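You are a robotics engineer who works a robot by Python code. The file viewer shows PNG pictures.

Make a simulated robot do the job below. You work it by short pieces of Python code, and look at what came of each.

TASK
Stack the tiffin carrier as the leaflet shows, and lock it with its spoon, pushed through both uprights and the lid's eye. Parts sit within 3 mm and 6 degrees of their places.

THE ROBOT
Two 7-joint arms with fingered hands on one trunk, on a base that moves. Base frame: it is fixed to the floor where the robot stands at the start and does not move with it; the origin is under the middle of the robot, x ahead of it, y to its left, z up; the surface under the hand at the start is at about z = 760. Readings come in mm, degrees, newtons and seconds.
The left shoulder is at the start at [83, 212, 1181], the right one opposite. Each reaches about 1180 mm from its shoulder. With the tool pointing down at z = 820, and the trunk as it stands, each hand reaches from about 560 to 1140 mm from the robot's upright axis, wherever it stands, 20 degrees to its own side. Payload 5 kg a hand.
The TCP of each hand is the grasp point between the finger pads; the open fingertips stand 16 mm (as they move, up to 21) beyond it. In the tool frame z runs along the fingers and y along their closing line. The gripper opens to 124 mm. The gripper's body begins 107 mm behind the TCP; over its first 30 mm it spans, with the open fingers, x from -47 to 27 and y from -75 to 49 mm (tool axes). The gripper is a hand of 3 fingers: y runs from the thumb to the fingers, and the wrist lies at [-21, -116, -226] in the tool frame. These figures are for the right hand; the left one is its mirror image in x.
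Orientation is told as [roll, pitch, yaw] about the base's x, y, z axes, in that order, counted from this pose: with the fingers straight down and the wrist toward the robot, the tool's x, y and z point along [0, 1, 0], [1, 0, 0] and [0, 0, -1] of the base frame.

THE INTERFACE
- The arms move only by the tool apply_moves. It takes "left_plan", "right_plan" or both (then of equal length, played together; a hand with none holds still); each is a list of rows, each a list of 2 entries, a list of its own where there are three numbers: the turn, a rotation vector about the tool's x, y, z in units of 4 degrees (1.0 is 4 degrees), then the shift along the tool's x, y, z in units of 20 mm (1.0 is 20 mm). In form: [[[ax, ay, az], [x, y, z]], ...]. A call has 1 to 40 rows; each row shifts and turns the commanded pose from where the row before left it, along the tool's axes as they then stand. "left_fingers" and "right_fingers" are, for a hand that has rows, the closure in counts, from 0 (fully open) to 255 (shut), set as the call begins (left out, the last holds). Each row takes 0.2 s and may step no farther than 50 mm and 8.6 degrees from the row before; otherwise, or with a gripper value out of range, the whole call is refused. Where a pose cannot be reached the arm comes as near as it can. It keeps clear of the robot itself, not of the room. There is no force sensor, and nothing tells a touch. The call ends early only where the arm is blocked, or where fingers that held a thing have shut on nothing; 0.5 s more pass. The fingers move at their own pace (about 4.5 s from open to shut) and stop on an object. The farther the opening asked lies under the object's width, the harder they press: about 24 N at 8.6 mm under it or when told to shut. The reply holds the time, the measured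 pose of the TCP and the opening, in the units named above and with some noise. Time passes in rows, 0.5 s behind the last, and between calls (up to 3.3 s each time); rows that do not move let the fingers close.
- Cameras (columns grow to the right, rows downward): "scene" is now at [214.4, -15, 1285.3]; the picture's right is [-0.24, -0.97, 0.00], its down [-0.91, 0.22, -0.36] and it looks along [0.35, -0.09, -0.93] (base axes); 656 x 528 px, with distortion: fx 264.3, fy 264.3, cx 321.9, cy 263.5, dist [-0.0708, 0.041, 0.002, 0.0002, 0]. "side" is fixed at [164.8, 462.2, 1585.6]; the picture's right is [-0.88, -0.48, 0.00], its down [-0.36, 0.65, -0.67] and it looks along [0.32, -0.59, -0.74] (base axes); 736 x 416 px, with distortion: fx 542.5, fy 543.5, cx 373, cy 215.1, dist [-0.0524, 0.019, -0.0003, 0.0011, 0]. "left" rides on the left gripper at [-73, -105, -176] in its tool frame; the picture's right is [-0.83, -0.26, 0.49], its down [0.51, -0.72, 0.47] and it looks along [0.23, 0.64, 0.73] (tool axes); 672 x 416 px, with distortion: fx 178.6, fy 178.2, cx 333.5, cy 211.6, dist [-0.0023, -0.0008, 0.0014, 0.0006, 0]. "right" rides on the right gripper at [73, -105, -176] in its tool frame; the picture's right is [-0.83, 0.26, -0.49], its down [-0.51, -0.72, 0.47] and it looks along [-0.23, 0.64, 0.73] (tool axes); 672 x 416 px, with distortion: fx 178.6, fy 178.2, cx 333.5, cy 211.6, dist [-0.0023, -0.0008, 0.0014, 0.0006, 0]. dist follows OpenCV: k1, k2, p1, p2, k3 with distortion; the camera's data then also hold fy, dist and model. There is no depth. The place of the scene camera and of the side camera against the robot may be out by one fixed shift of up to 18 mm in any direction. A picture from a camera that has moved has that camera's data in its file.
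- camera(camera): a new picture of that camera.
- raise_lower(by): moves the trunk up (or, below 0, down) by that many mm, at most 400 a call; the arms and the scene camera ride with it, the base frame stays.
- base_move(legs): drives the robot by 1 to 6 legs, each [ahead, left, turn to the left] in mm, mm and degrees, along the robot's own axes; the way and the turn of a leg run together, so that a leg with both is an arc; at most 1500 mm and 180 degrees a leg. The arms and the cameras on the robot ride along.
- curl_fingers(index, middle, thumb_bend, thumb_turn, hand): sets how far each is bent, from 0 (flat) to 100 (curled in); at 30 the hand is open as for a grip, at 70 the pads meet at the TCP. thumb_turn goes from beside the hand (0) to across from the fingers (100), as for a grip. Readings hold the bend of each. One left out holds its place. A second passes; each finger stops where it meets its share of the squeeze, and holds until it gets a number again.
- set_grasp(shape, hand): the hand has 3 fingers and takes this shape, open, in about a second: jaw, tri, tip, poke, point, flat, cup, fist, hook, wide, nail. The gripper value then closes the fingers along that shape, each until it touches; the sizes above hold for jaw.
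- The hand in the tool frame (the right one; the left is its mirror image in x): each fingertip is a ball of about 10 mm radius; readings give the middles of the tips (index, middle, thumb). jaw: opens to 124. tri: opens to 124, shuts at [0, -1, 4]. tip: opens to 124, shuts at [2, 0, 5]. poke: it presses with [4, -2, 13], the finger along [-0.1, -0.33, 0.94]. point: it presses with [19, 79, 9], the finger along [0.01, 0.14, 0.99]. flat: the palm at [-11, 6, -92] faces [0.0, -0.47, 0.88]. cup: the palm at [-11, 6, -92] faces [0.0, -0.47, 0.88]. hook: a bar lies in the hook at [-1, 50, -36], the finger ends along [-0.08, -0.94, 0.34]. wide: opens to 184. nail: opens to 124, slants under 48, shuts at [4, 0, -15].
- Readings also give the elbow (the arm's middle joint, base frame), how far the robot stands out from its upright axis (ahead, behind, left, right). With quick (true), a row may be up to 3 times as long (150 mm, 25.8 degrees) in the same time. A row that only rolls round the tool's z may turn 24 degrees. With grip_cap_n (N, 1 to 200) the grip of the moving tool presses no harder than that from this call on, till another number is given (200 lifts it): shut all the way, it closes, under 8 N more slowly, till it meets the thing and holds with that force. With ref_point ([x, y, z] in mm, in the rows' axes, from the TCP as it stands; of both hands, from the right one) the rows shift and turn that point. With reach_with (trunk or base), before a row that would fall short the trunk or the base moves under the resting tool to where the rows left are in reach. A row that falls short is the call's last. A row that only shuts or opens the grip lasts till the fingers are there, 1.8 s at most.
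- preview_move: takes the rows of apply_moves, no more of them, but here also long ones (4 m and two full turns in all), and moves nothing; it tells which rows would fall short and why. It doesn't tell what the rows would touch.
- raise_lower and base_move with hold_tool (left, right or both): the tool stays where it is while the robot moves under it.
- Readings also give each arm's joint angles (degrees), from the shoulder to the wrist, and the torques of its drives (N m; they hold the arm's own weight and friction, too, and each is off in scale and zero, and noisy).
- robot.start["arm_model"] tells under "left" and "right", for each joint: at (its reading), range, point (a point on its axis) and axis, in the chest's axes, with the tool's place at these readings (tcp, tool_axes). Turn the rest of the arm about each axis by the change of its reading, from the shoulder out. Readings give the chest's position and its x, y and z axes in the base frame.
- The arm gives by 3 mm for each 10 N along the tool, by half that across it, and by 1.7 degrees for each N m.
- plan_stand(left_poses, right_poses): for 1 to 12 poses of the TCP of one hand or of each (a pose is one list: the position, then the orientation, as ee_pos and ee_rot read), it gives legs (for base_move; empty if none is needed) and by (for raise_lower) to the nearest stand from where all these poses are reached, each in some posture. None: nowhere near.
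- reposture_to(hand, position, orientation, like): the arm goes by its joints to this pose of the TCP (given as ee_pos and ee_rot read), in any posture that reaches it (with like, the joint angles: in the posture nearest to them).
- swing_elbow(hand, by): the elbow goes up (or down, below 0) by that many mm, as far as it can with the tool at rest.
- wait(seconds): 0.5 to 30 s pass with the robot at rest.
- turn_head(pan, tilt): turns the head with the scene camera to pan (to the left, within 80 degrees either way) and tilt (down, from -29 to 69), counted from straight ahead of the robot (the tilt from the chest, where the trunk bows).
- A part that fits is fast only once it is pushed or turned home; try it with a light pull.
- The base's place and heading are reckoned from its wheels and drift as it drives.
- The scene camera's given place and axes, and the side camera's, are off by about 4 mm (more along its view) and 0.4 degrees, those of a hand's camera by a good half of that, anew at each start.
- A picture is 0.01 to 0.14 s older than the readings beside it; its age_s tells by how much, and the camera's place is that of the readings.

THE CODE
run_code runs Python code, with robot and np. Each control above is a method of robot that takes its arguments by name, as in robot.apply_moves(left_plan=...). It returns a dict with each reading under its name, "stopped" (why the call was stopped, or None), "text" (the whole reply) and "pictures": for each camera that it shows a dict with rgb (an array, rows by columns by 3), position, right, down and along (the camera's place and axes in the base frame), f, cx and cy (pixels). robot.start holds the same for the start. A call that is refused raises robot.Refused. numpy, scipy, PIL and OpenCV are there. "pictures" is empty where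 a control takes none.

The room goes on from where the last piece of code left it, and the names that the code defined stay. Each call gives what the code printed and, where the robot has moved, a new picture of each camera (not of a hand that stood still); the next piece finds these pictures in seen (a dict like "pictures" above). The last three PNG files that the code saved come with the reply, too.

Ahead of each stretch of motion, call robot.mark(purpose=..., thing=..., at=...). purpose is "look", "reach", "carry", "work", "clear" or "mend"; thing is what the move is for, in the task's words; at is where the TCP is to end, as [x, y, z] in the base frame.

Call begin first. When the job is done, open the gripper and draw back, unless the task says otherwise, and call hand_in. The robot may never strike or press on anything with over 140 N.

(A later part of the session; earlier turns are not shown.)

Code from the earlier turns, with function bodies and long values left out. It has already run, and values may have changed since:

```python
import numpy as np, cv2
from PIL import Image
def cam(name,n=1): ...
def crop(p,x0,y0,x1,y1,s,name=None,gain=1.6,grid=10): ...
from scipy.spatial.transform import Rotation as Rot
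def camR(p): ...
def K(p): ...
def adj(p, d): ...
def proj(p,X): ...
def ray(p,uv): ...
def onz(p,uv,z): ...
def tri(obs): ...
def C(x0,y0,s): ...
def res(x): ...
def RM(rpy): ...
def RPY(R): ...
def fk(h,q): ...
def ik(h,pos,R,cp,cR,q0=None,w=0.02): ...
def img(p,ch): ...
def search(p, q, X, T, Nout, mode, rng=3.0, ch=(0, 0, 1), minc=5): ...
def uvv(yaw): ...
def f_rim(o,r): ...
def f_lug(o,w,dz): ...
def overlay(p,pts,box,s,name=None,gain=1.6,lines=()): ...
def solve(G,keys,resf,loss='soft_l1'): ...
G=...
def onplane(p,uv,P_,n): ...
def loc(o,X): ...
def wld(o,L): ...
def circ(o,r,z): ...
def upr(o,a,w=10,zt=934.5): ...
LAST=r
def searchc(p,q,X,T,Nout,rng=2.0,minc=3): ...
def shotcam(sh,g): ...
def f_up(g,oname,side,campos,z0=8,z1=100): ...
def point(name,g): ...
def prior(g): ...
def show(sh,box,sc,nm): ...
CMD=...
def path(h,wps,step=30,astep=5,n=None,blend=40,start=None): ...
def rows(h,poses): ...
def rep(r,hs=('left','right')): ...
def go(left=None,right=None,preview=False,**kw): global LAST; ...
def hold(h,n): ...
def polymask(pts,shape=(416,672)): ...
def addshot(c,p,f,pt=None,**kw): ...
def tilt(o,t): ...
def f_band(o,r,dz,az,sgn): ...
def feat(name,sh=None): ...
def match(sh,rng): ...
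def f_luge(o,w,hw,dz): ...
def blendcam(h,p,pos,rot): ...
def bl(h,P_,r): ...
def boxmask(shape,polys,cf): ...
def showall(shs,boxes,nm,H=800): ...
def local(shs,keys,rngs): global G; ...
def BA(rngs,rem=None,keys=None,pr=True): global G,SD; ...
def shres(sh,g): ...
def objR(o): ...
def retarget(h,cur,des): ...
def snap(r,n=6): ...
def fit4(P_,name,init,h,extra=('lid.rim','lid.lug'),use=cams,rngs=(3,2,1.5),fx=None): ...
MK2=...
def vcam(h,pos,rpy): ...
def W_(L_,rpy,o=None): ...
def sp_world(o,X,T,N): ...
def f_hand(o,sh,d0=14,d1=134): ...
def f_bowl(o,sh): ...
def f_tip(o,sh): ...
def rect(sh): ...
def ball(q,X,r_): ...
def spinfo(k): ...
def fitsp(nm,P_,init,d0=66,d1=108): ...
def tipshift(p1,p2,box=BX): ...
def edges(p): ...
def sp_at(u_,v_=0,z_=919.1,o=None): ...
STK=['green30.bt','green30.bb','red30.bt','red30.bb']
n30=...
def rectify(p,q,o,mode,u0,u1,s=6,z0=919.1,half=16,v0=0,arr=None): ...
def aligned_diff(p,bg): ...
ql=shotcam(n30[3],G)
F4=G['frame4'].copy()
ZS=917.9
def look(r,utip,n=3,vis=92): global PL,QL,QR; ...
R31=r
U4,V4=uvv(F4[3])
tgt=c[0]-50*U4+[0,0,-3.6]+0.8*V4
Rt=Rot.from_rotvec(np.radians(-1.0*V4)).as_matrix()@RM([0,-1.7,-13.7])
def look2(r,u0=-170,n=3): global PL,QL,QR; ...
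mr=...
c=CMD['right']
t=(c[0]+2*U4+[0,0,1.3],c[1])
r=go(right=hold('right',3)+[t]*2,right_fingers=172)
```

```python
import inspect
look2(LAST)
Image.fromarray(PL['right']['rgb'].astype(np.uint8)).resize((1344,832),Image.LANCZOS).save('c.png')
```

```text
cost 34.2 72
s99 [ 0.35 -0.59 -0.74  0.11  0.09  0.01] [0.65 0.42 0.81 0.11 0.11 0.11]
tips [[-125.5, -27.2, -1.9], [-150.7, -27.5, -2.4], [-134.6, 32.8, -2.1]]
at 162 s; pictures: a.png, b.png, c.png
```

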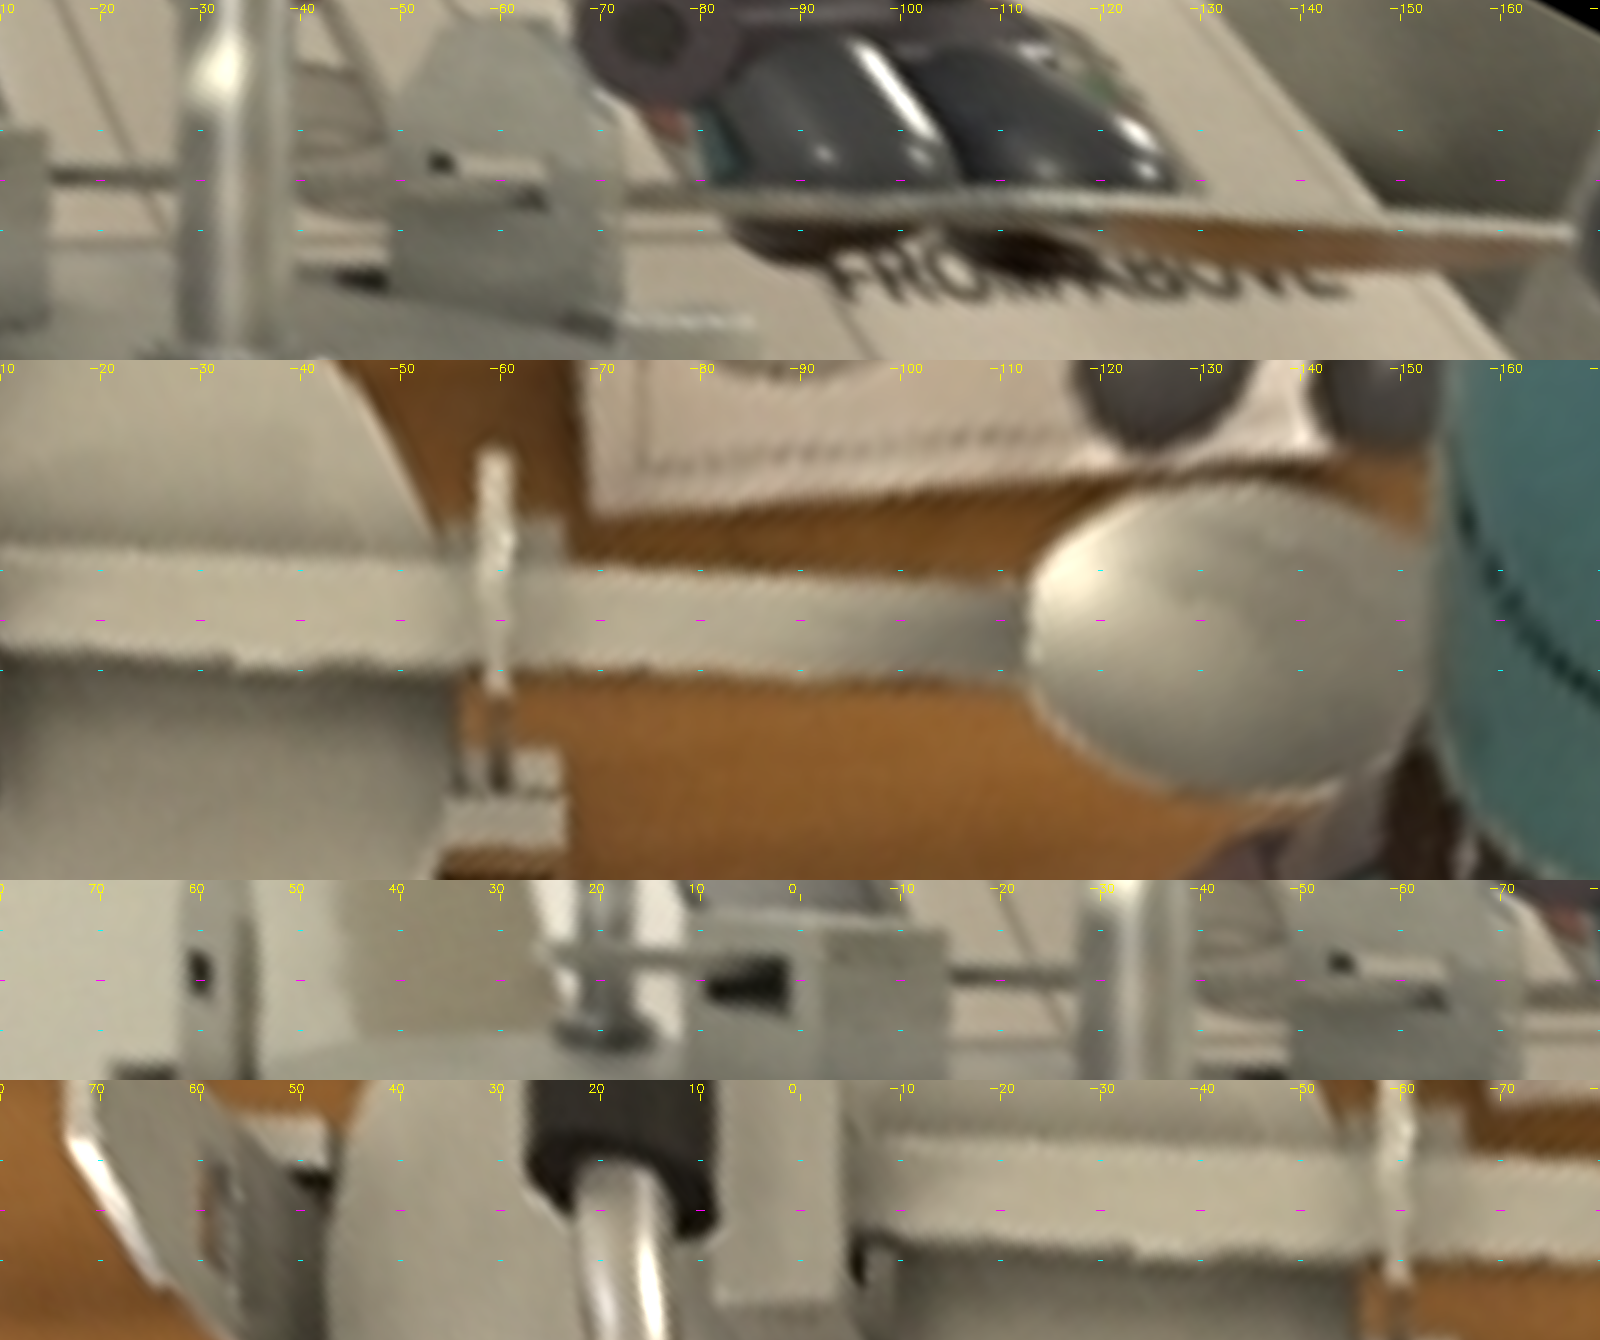

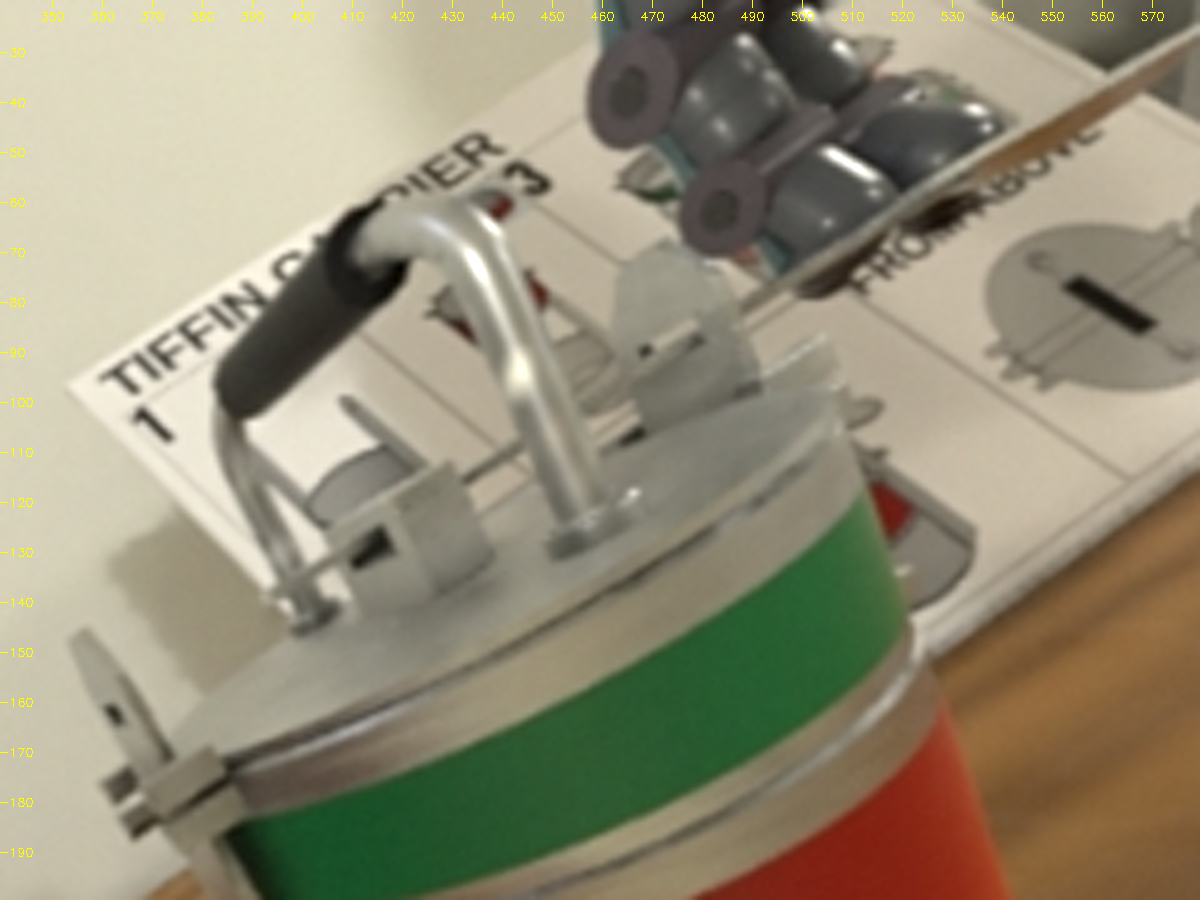

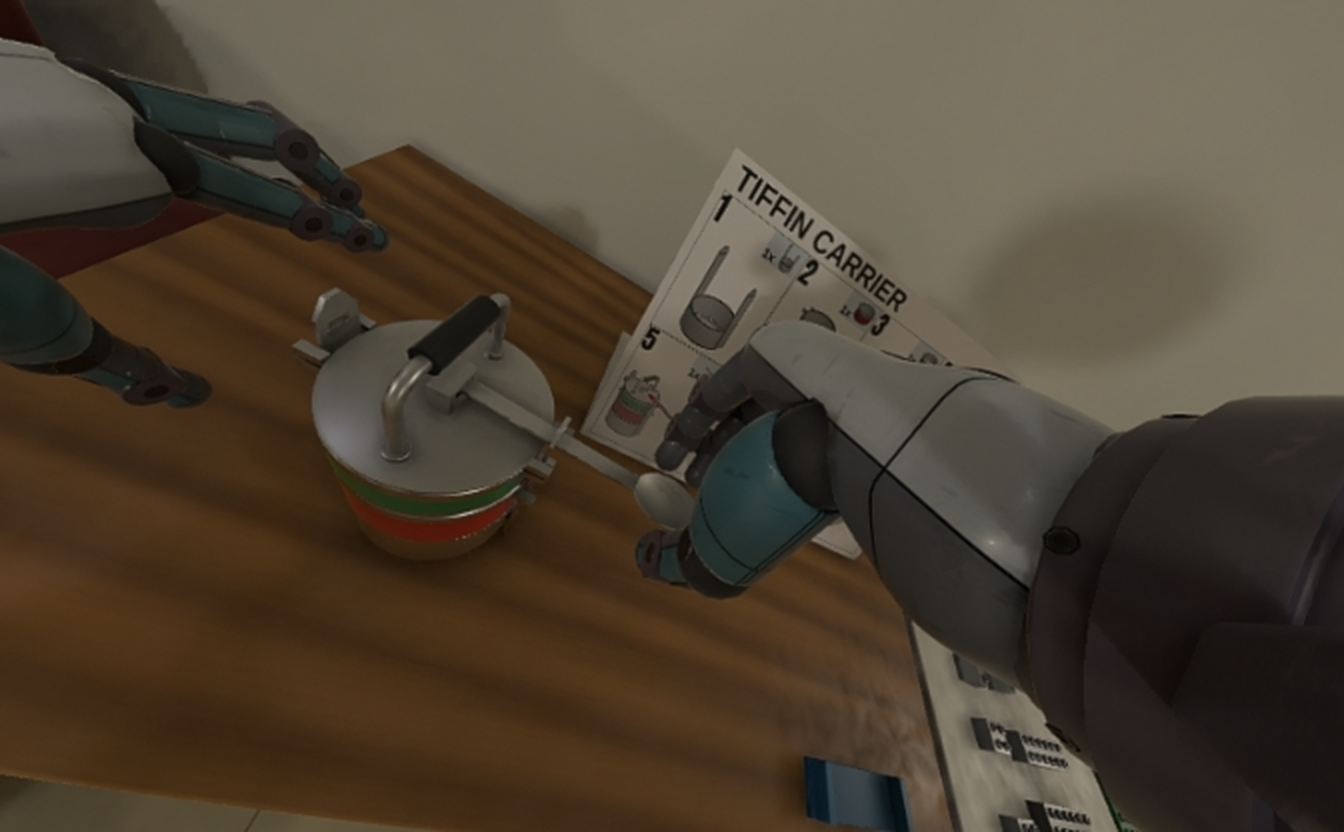

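```python
robot.mark(purpose="reach",thing="spoon",at=list(CMD['right'][0]))
r=go(right=hold('right',1),right_fingers=255,grip_cap_n=7)
look2(r)
```

```text
t 163.9 stopped None chest [-185.6, 30.3, 1190.5]
right [450.5, 29.8, 919.7] [0.8, -1.8, -13.9] err [ 0.4  0.8 -0.1] [-0.22 -0.05 -0.18] w 27.6 elbow [217.2, -391.9, 1091.7] 
   q [109.1, 21.0, -82.0, 112.4, 41.5, -98.0, 89.1] tq [40.71, 0.31, 20.4, 2.27, -1.33, 0.27, -0.09] 
   tips [[7.9, 25.1, 5.3], [-15.5, 21.0, 4.6], [-0.5, -23.0, 3.2]] [61.0, 63.0, 61.0, 100.0]
cost 37.0 71
s100 [ 0.36 -0.64 -1.2   0.11  0.08  0.01] [0.66 0.43 0.87 0.12 0.11 0.11]
tips [[-127.4, -23.5, -2.6], [-150.8, -19.3, -2.4], [-135.6, 24.7, -2.1]]
at 164 s; pictures: scene, right, side, a.png, b.png
```

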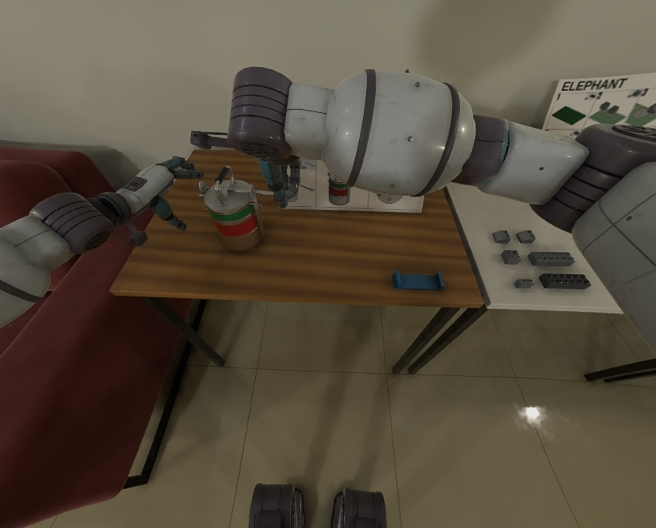

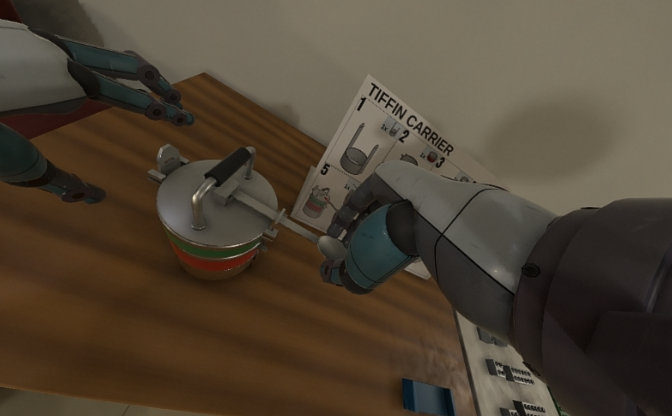

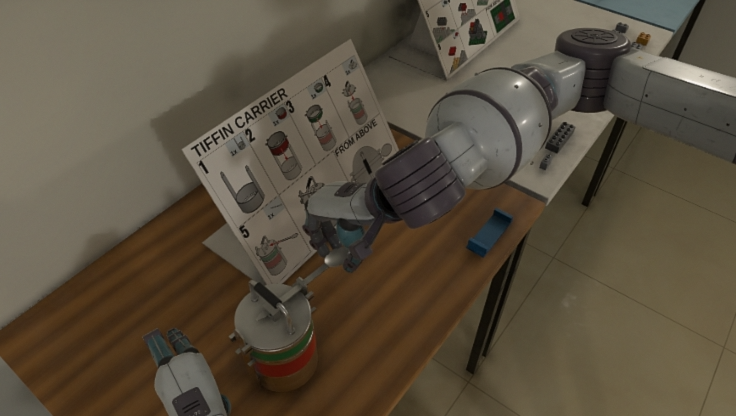

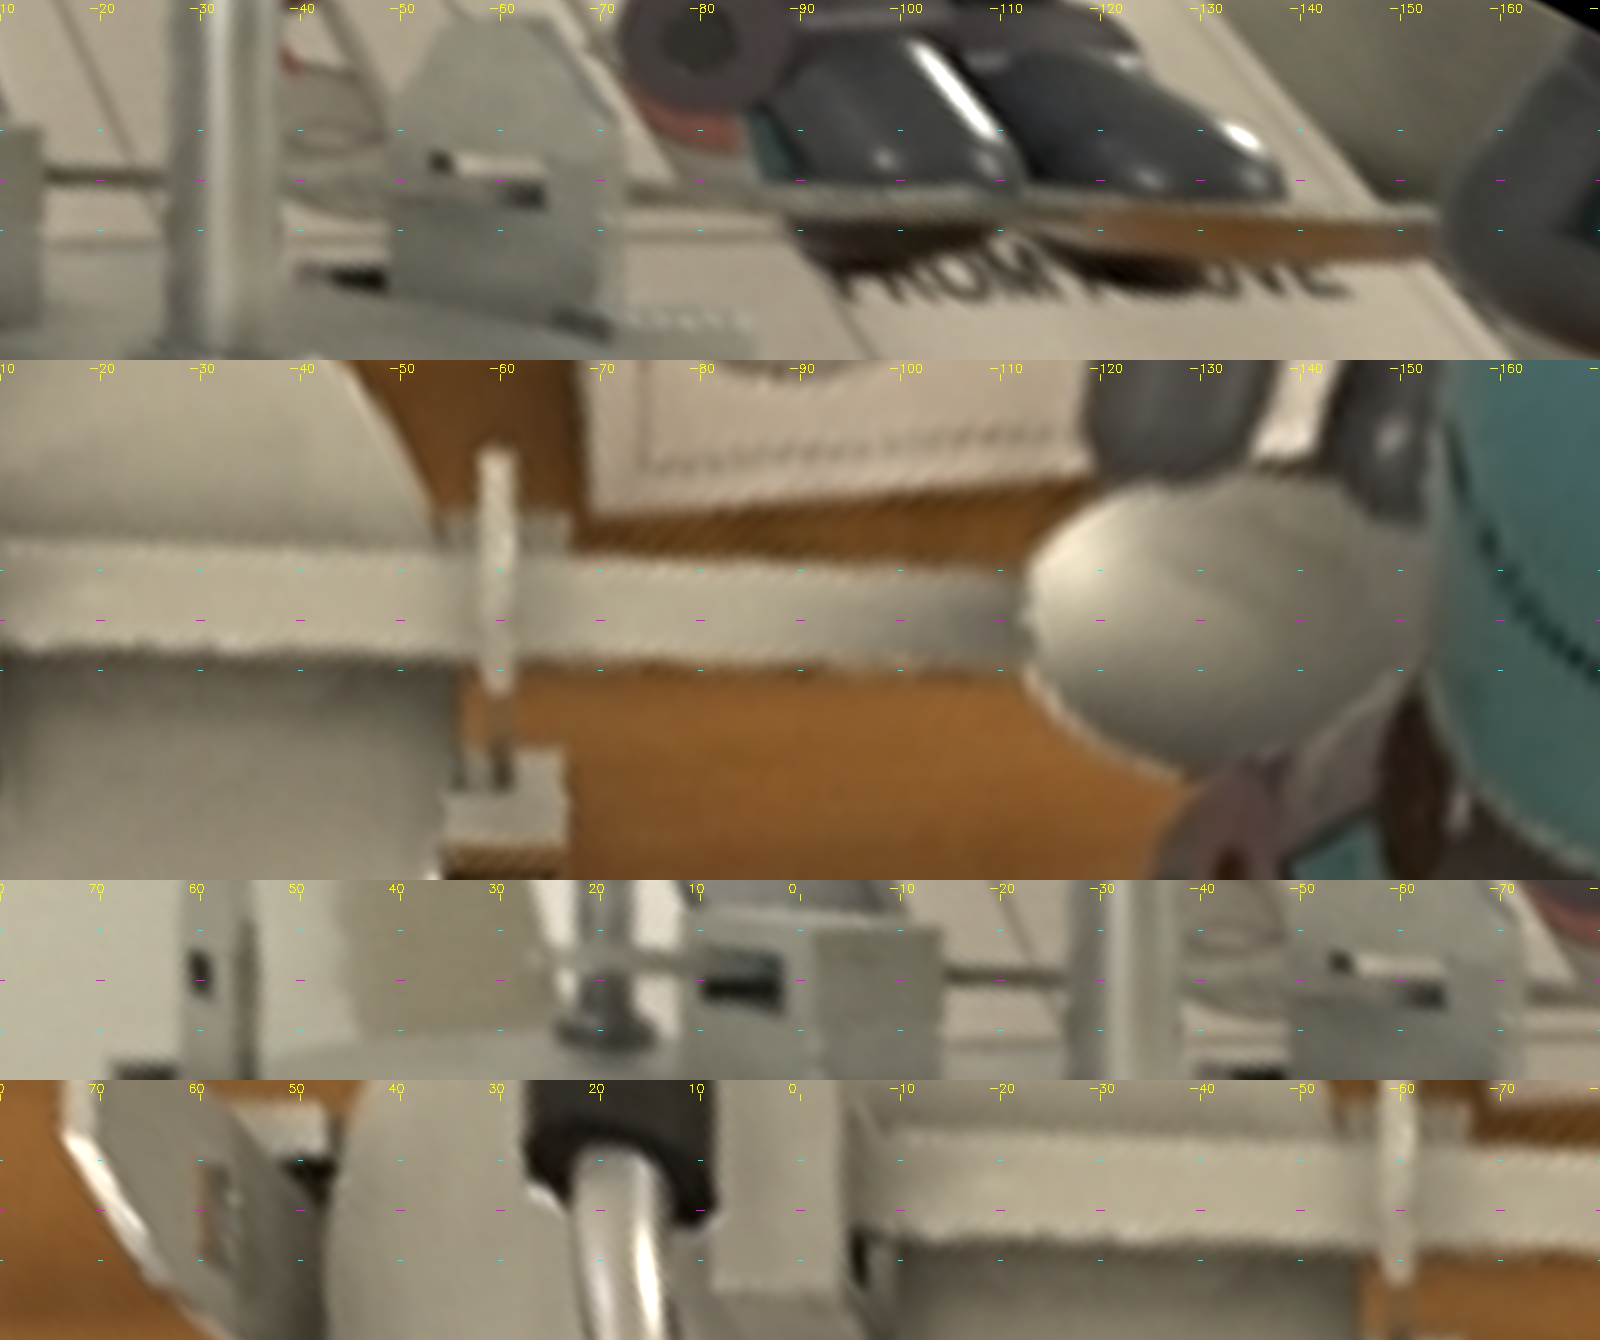

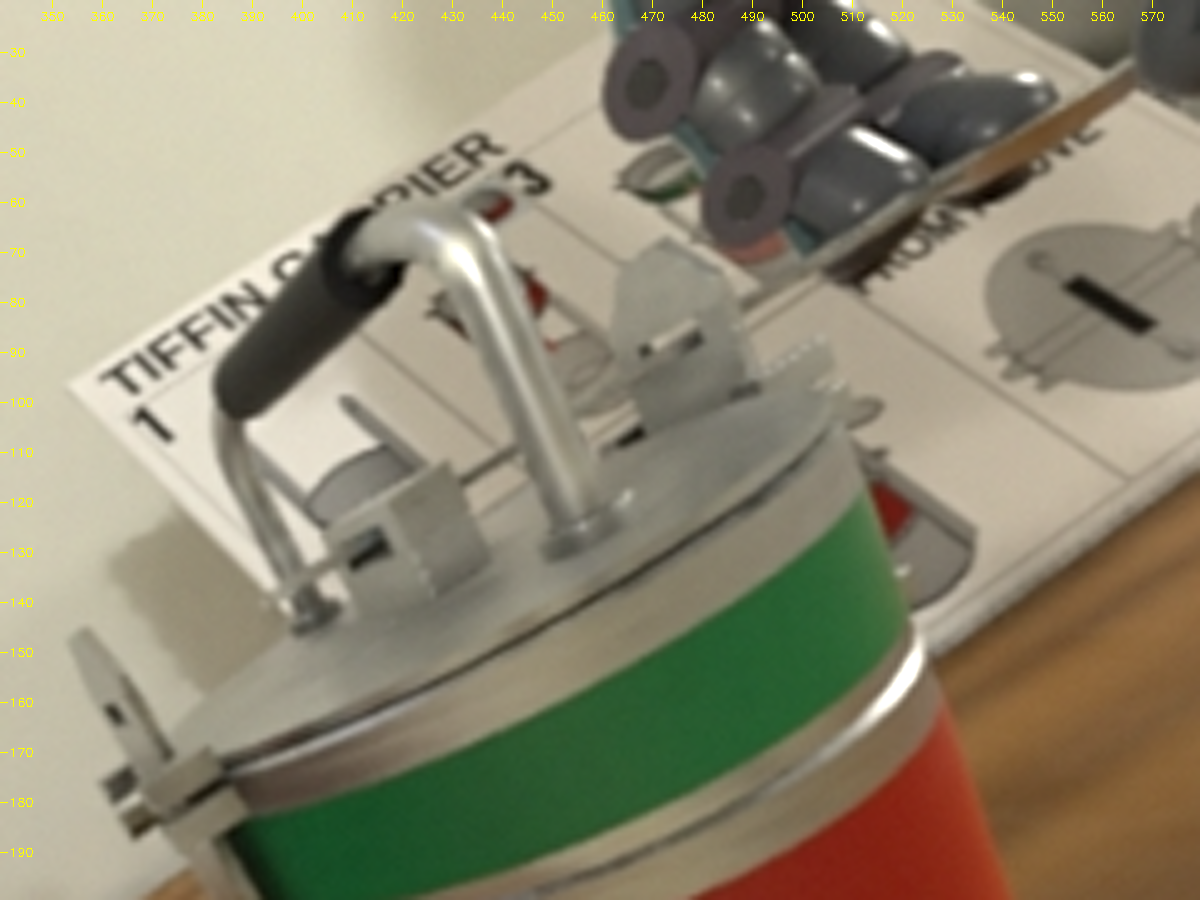

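```python
def mv(du,dv,dz,n,purpose="work",**kw):
    p=CMD['right'][0]+du*U4+dv*V4+np.array([0,0,dz])
    robot.mark(purpose=purpose,thing="spoon",at=[float(x) for x in p])
    return go(right=path('right',[list(p)+list(RPY(CMD['right'][1]))],n=n),**kw)
r=mv(27,0.2,2.0,8)
print(loc(F4,np.array([r['right_ee_pos']])))
look2(r,-150)
```

```text
t 166.4 stopped None chest [-185.8, 30.4, 1191.3]
right [457.1, 56.8, 921.0] [0.8, -1.8, -13.9] err [ 0.8  1.5 -0.8] [-0.22 -0.05 -0.18] w 25.6 elbow [230.1, -368.0, 1088.7] 
   q [109.5, 17.8, -82.5, 109.9, 41.5, -98.3, 89.9] tq [41.79, -0.49, 21.21, 2.17, -1.27, 0.13, -0.1] 
   tips [[7.9, 25.1, 5.3], [-15.5, 21.0, 5.0], [-0.7, -23.4, 3.1]] [61.0, 63.0, 62.0, 100.0]
[[-107.44832202    1.7926899   921.        ]]
cost 38.1 70
s101 [-0.06 -0.8   0.55  0.08  0.05  0.02] [0.59 0.43 0.8  0.11 0.1  0.11]
tips [[-99.6, -23.5, -1.3], [-123.0, -19.3, -1.5], [-108.0, 25.1, -0.7]]
at 167 s; pictures: scene, right, side, a.png, b.png
```

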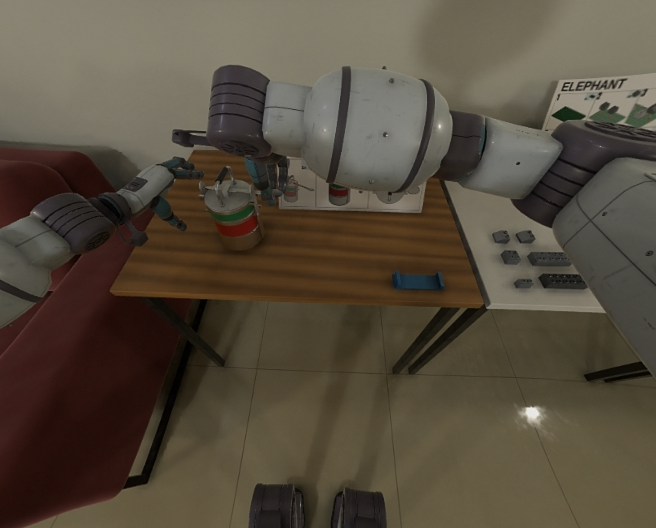

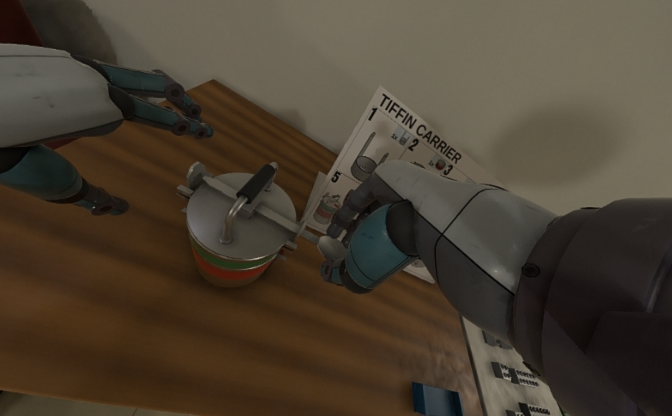

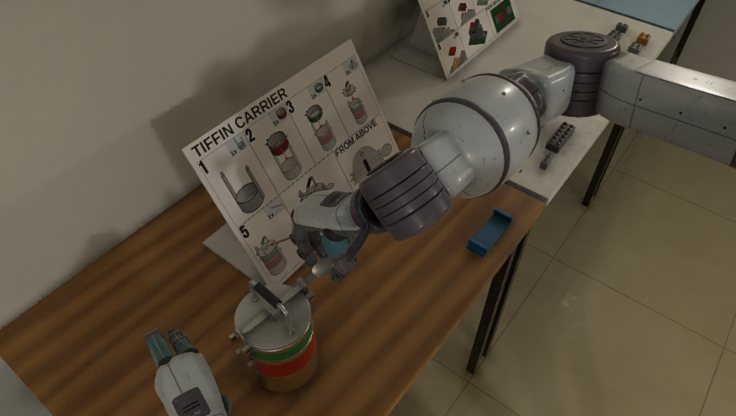

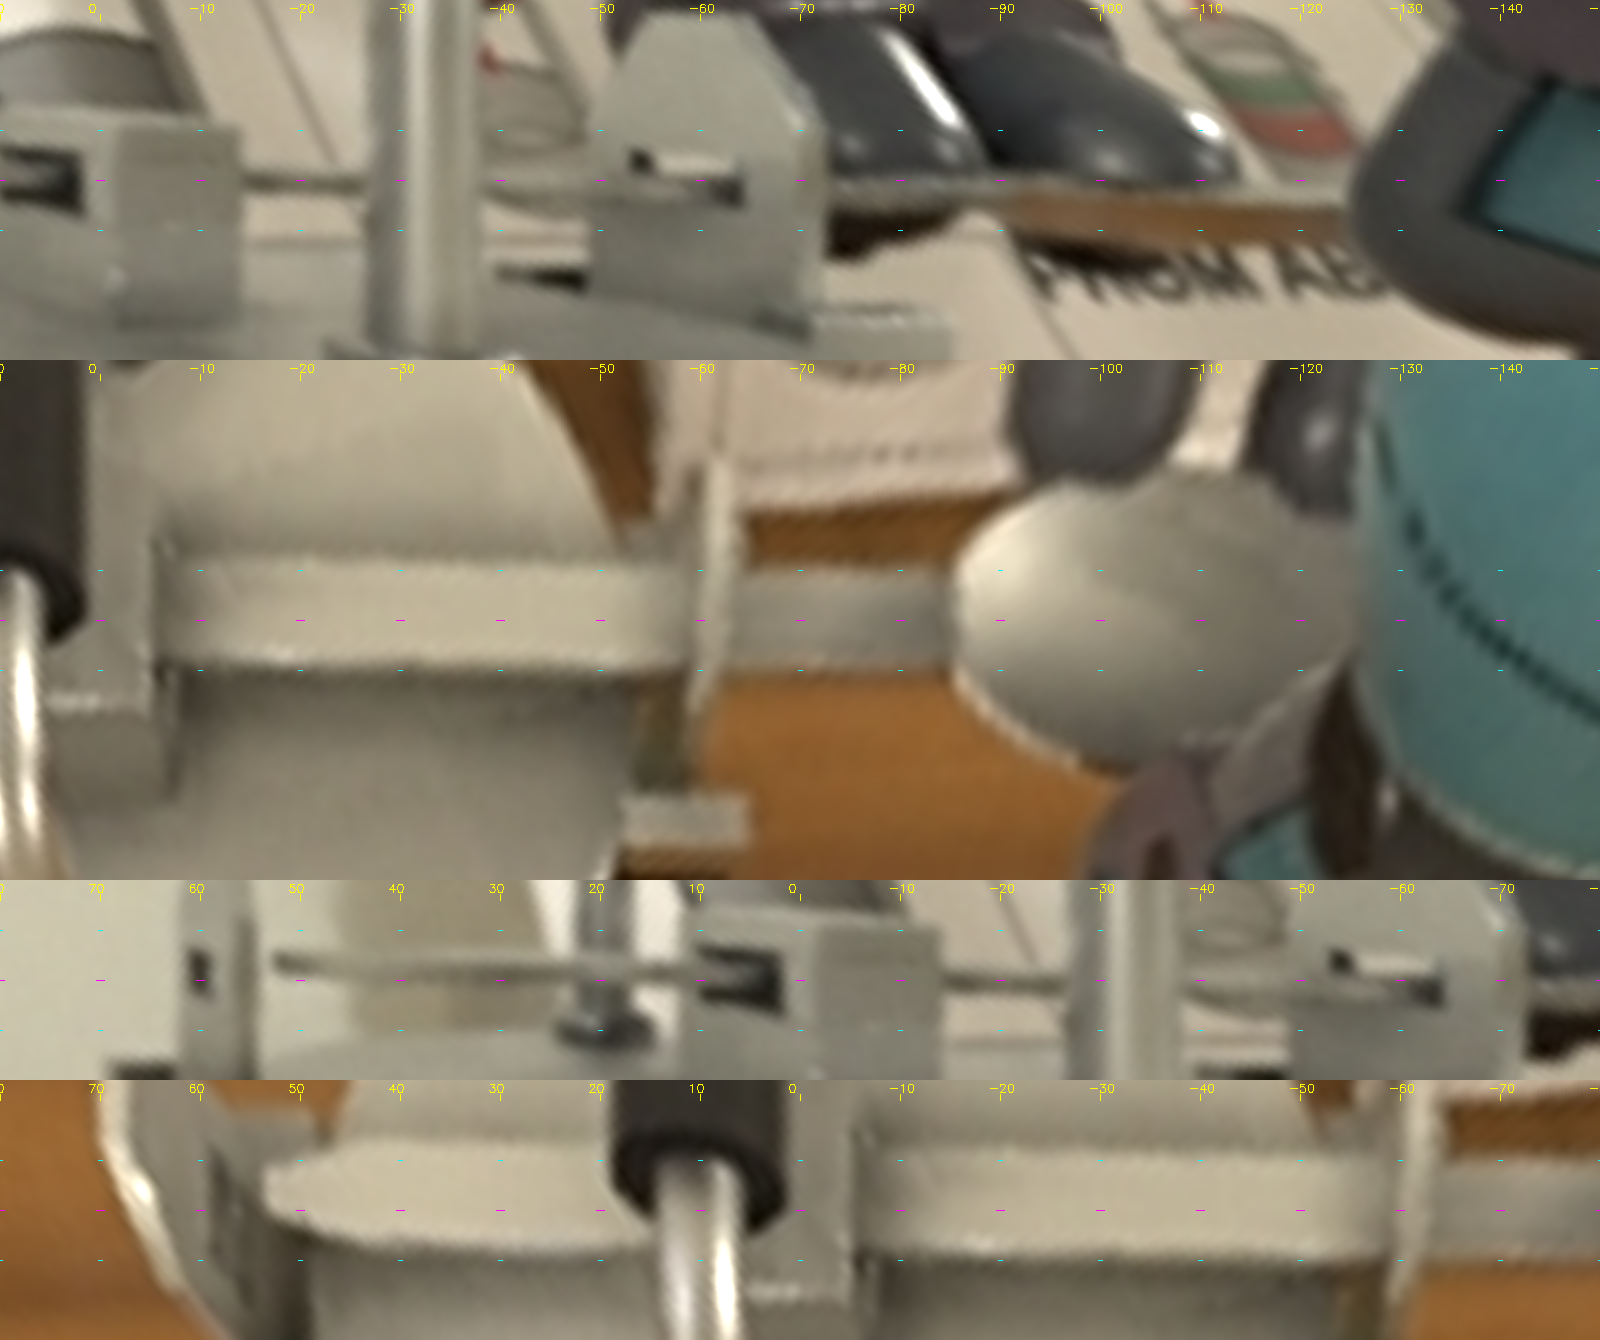

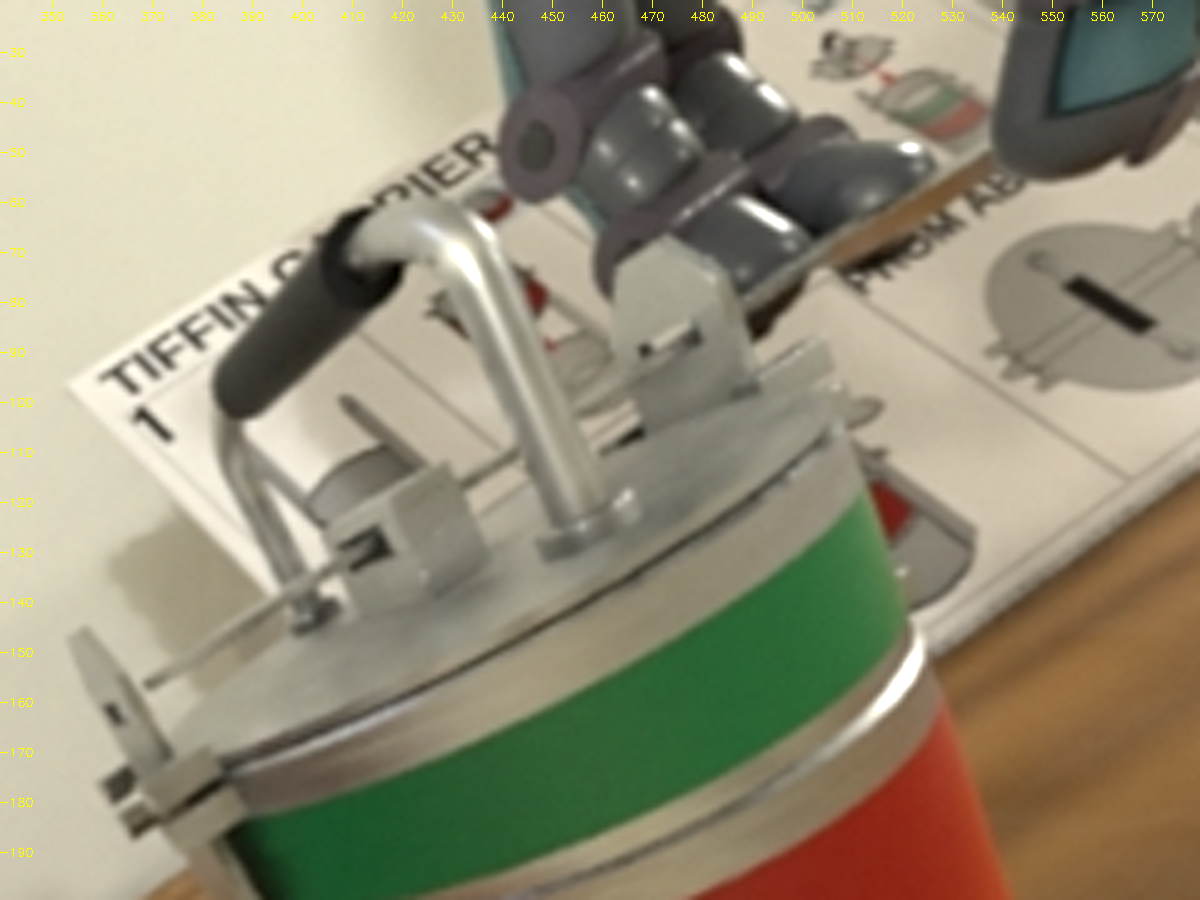

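```python
def tipview(P_,u0=35,u1=85):
    a=rectify(P_['left'],QL,F4,'side',u0,u1,30,z0=ZS,half=10)
    b=rectify(P_['right'],QR,F4,'top',u0,u1,30,z0=ZS,half=12)
    Image.fromarray(np.vstack([a[:,:1500],b[:,:1500]])).save('c.png')
P6=snap(r,6)
tipview(P6)
crop(P6['left'],345,135,395,185,20,'b.png',gain=2)
```

```text
at 170 s; pictures: c.png, b.png
```

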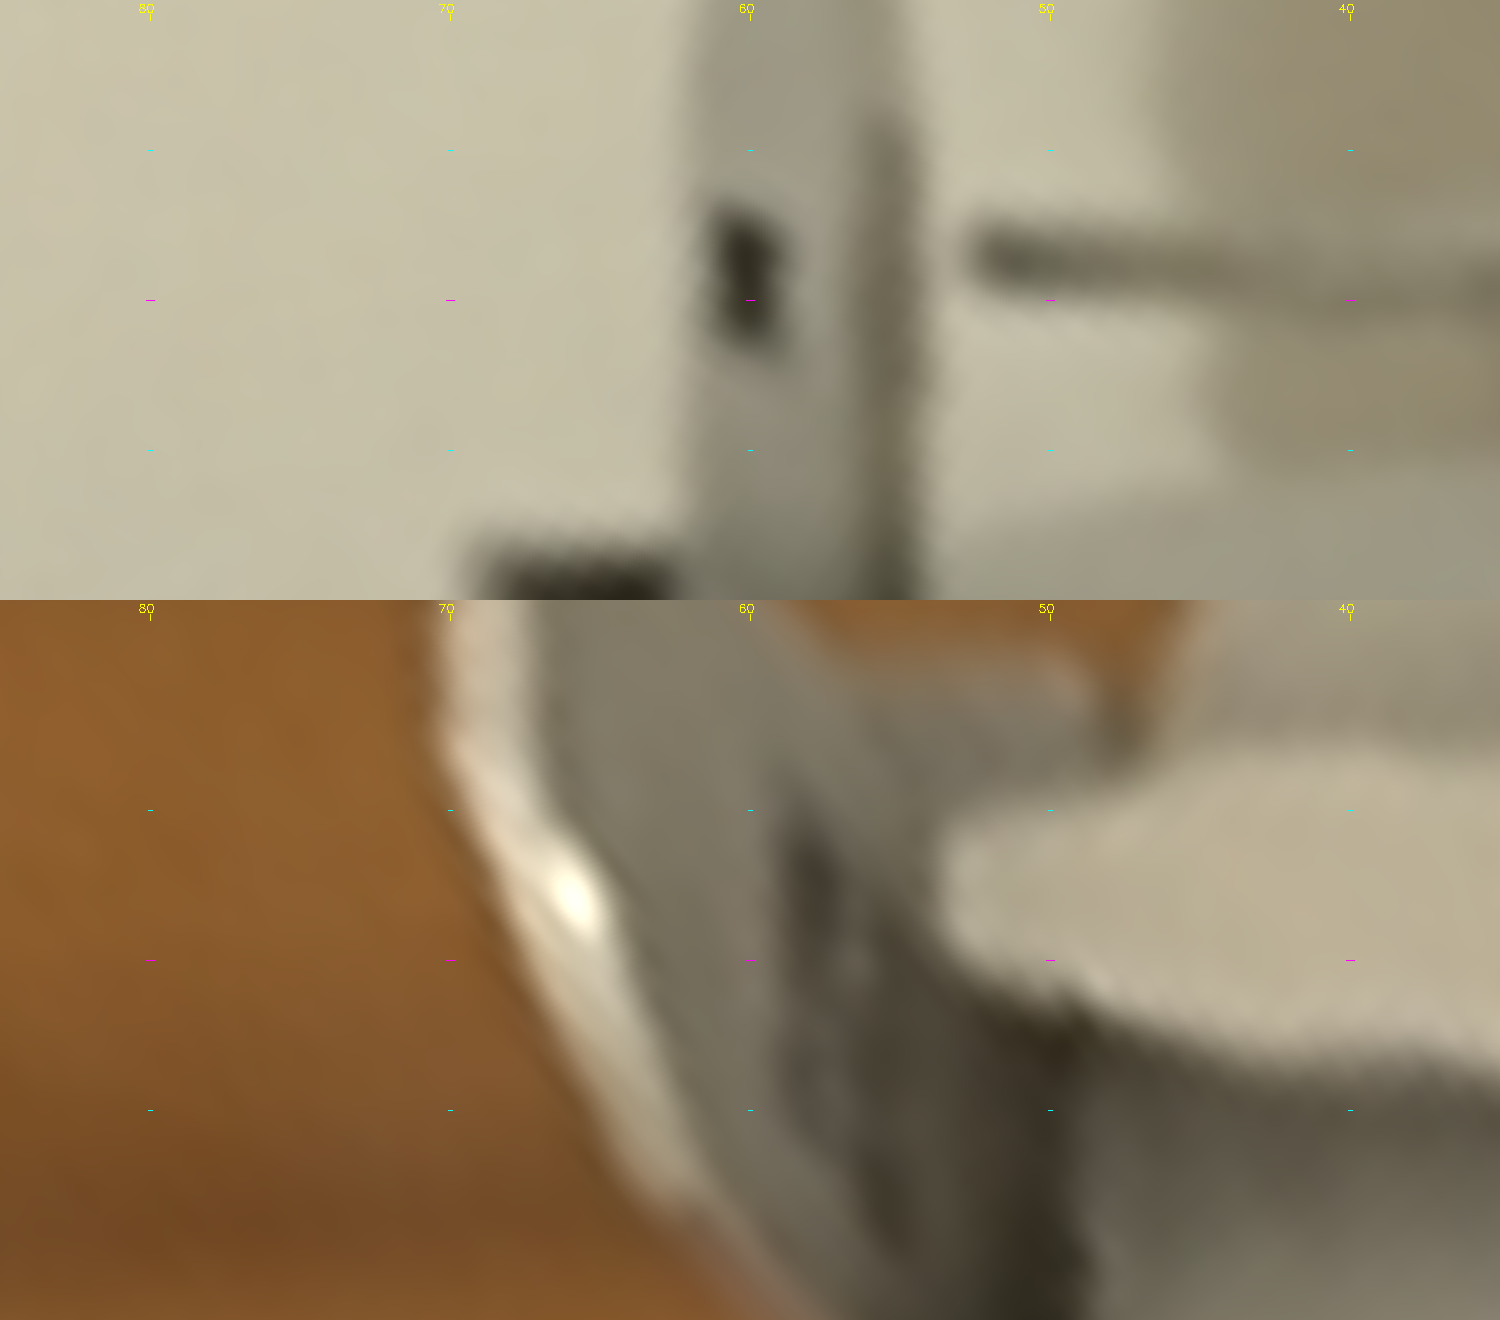

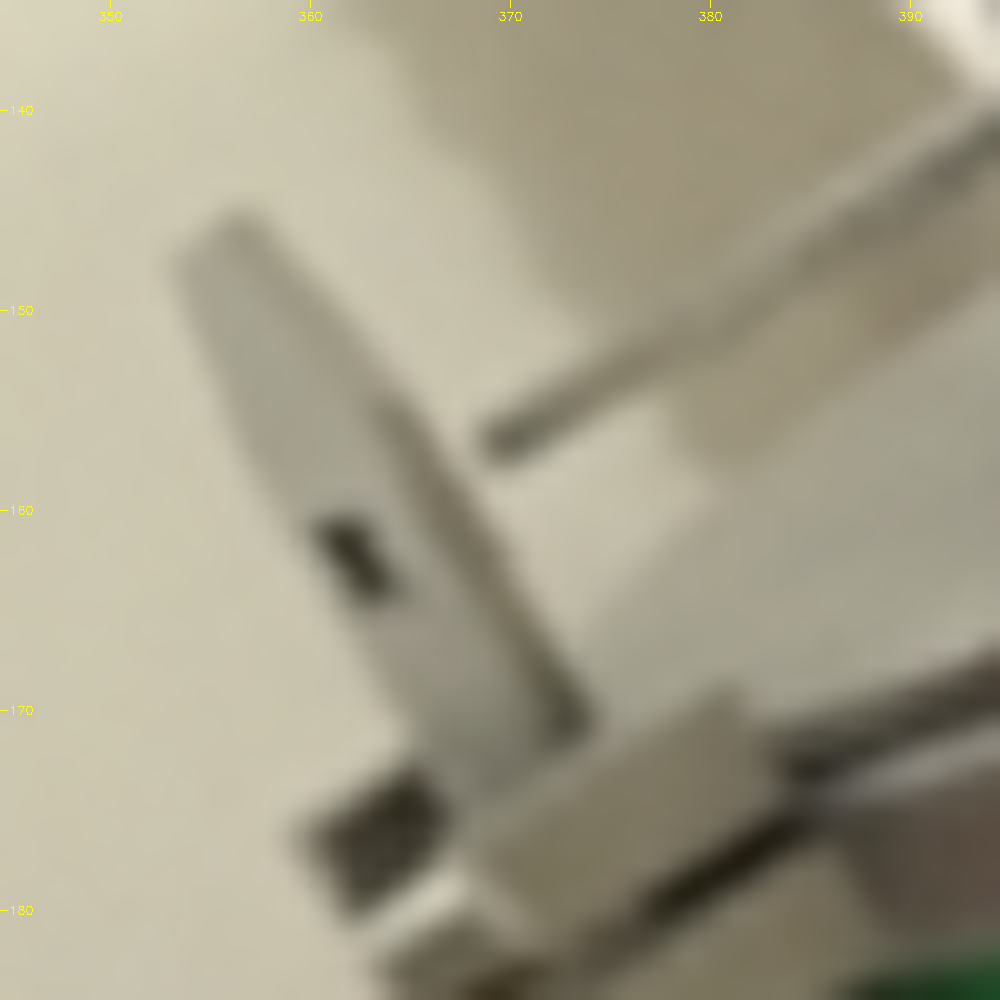

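```python
r=mv(3,0,0.5,2)
print(loc(F4,np.array([r['right_ee_pos']])))
look2(r,-150); tipview(PL)
```

```text
t 170.5 stopped None chest [-185.7, 30.3, 1191.3]
right [458.9, 57.6, 922.0] [0.8, -1.8, -13.9] err [ 1.9 -0.6 -0.3] [-0.22 -0.05 -0.18] w 25.6 elbow [230.1, -362.9, 1090.0] 
   q [109.5, 17.5, -82.4, 109.5, 41.5, -98.4, 89.8] tq [41.21, -0.45, 21.0, 2.37, -1.37, 0.19, -0.03] 
   tips [[7.9, 25.1, 5.3], [-15.5, 21.0, 5.0], [-0.7, -23.4, 3.1]] [61.0, 63.0, 62.0, 100.0]
[[-106.24477406    0.233372    922.        ]]
cost 35.7 69
s102 [-0.9  -0.52  0.05  0.09  0.01  0.02] [0.61 0.43 0.77 0.11 0.1  0.11]
tips [[-98.4, -25.0, -0.3], [-121.7, -20.9, -0.5], [-106.8, 23.5, 0.3]]
at 171 s; pictures: scene, side, a.png, b.png, c.png
```

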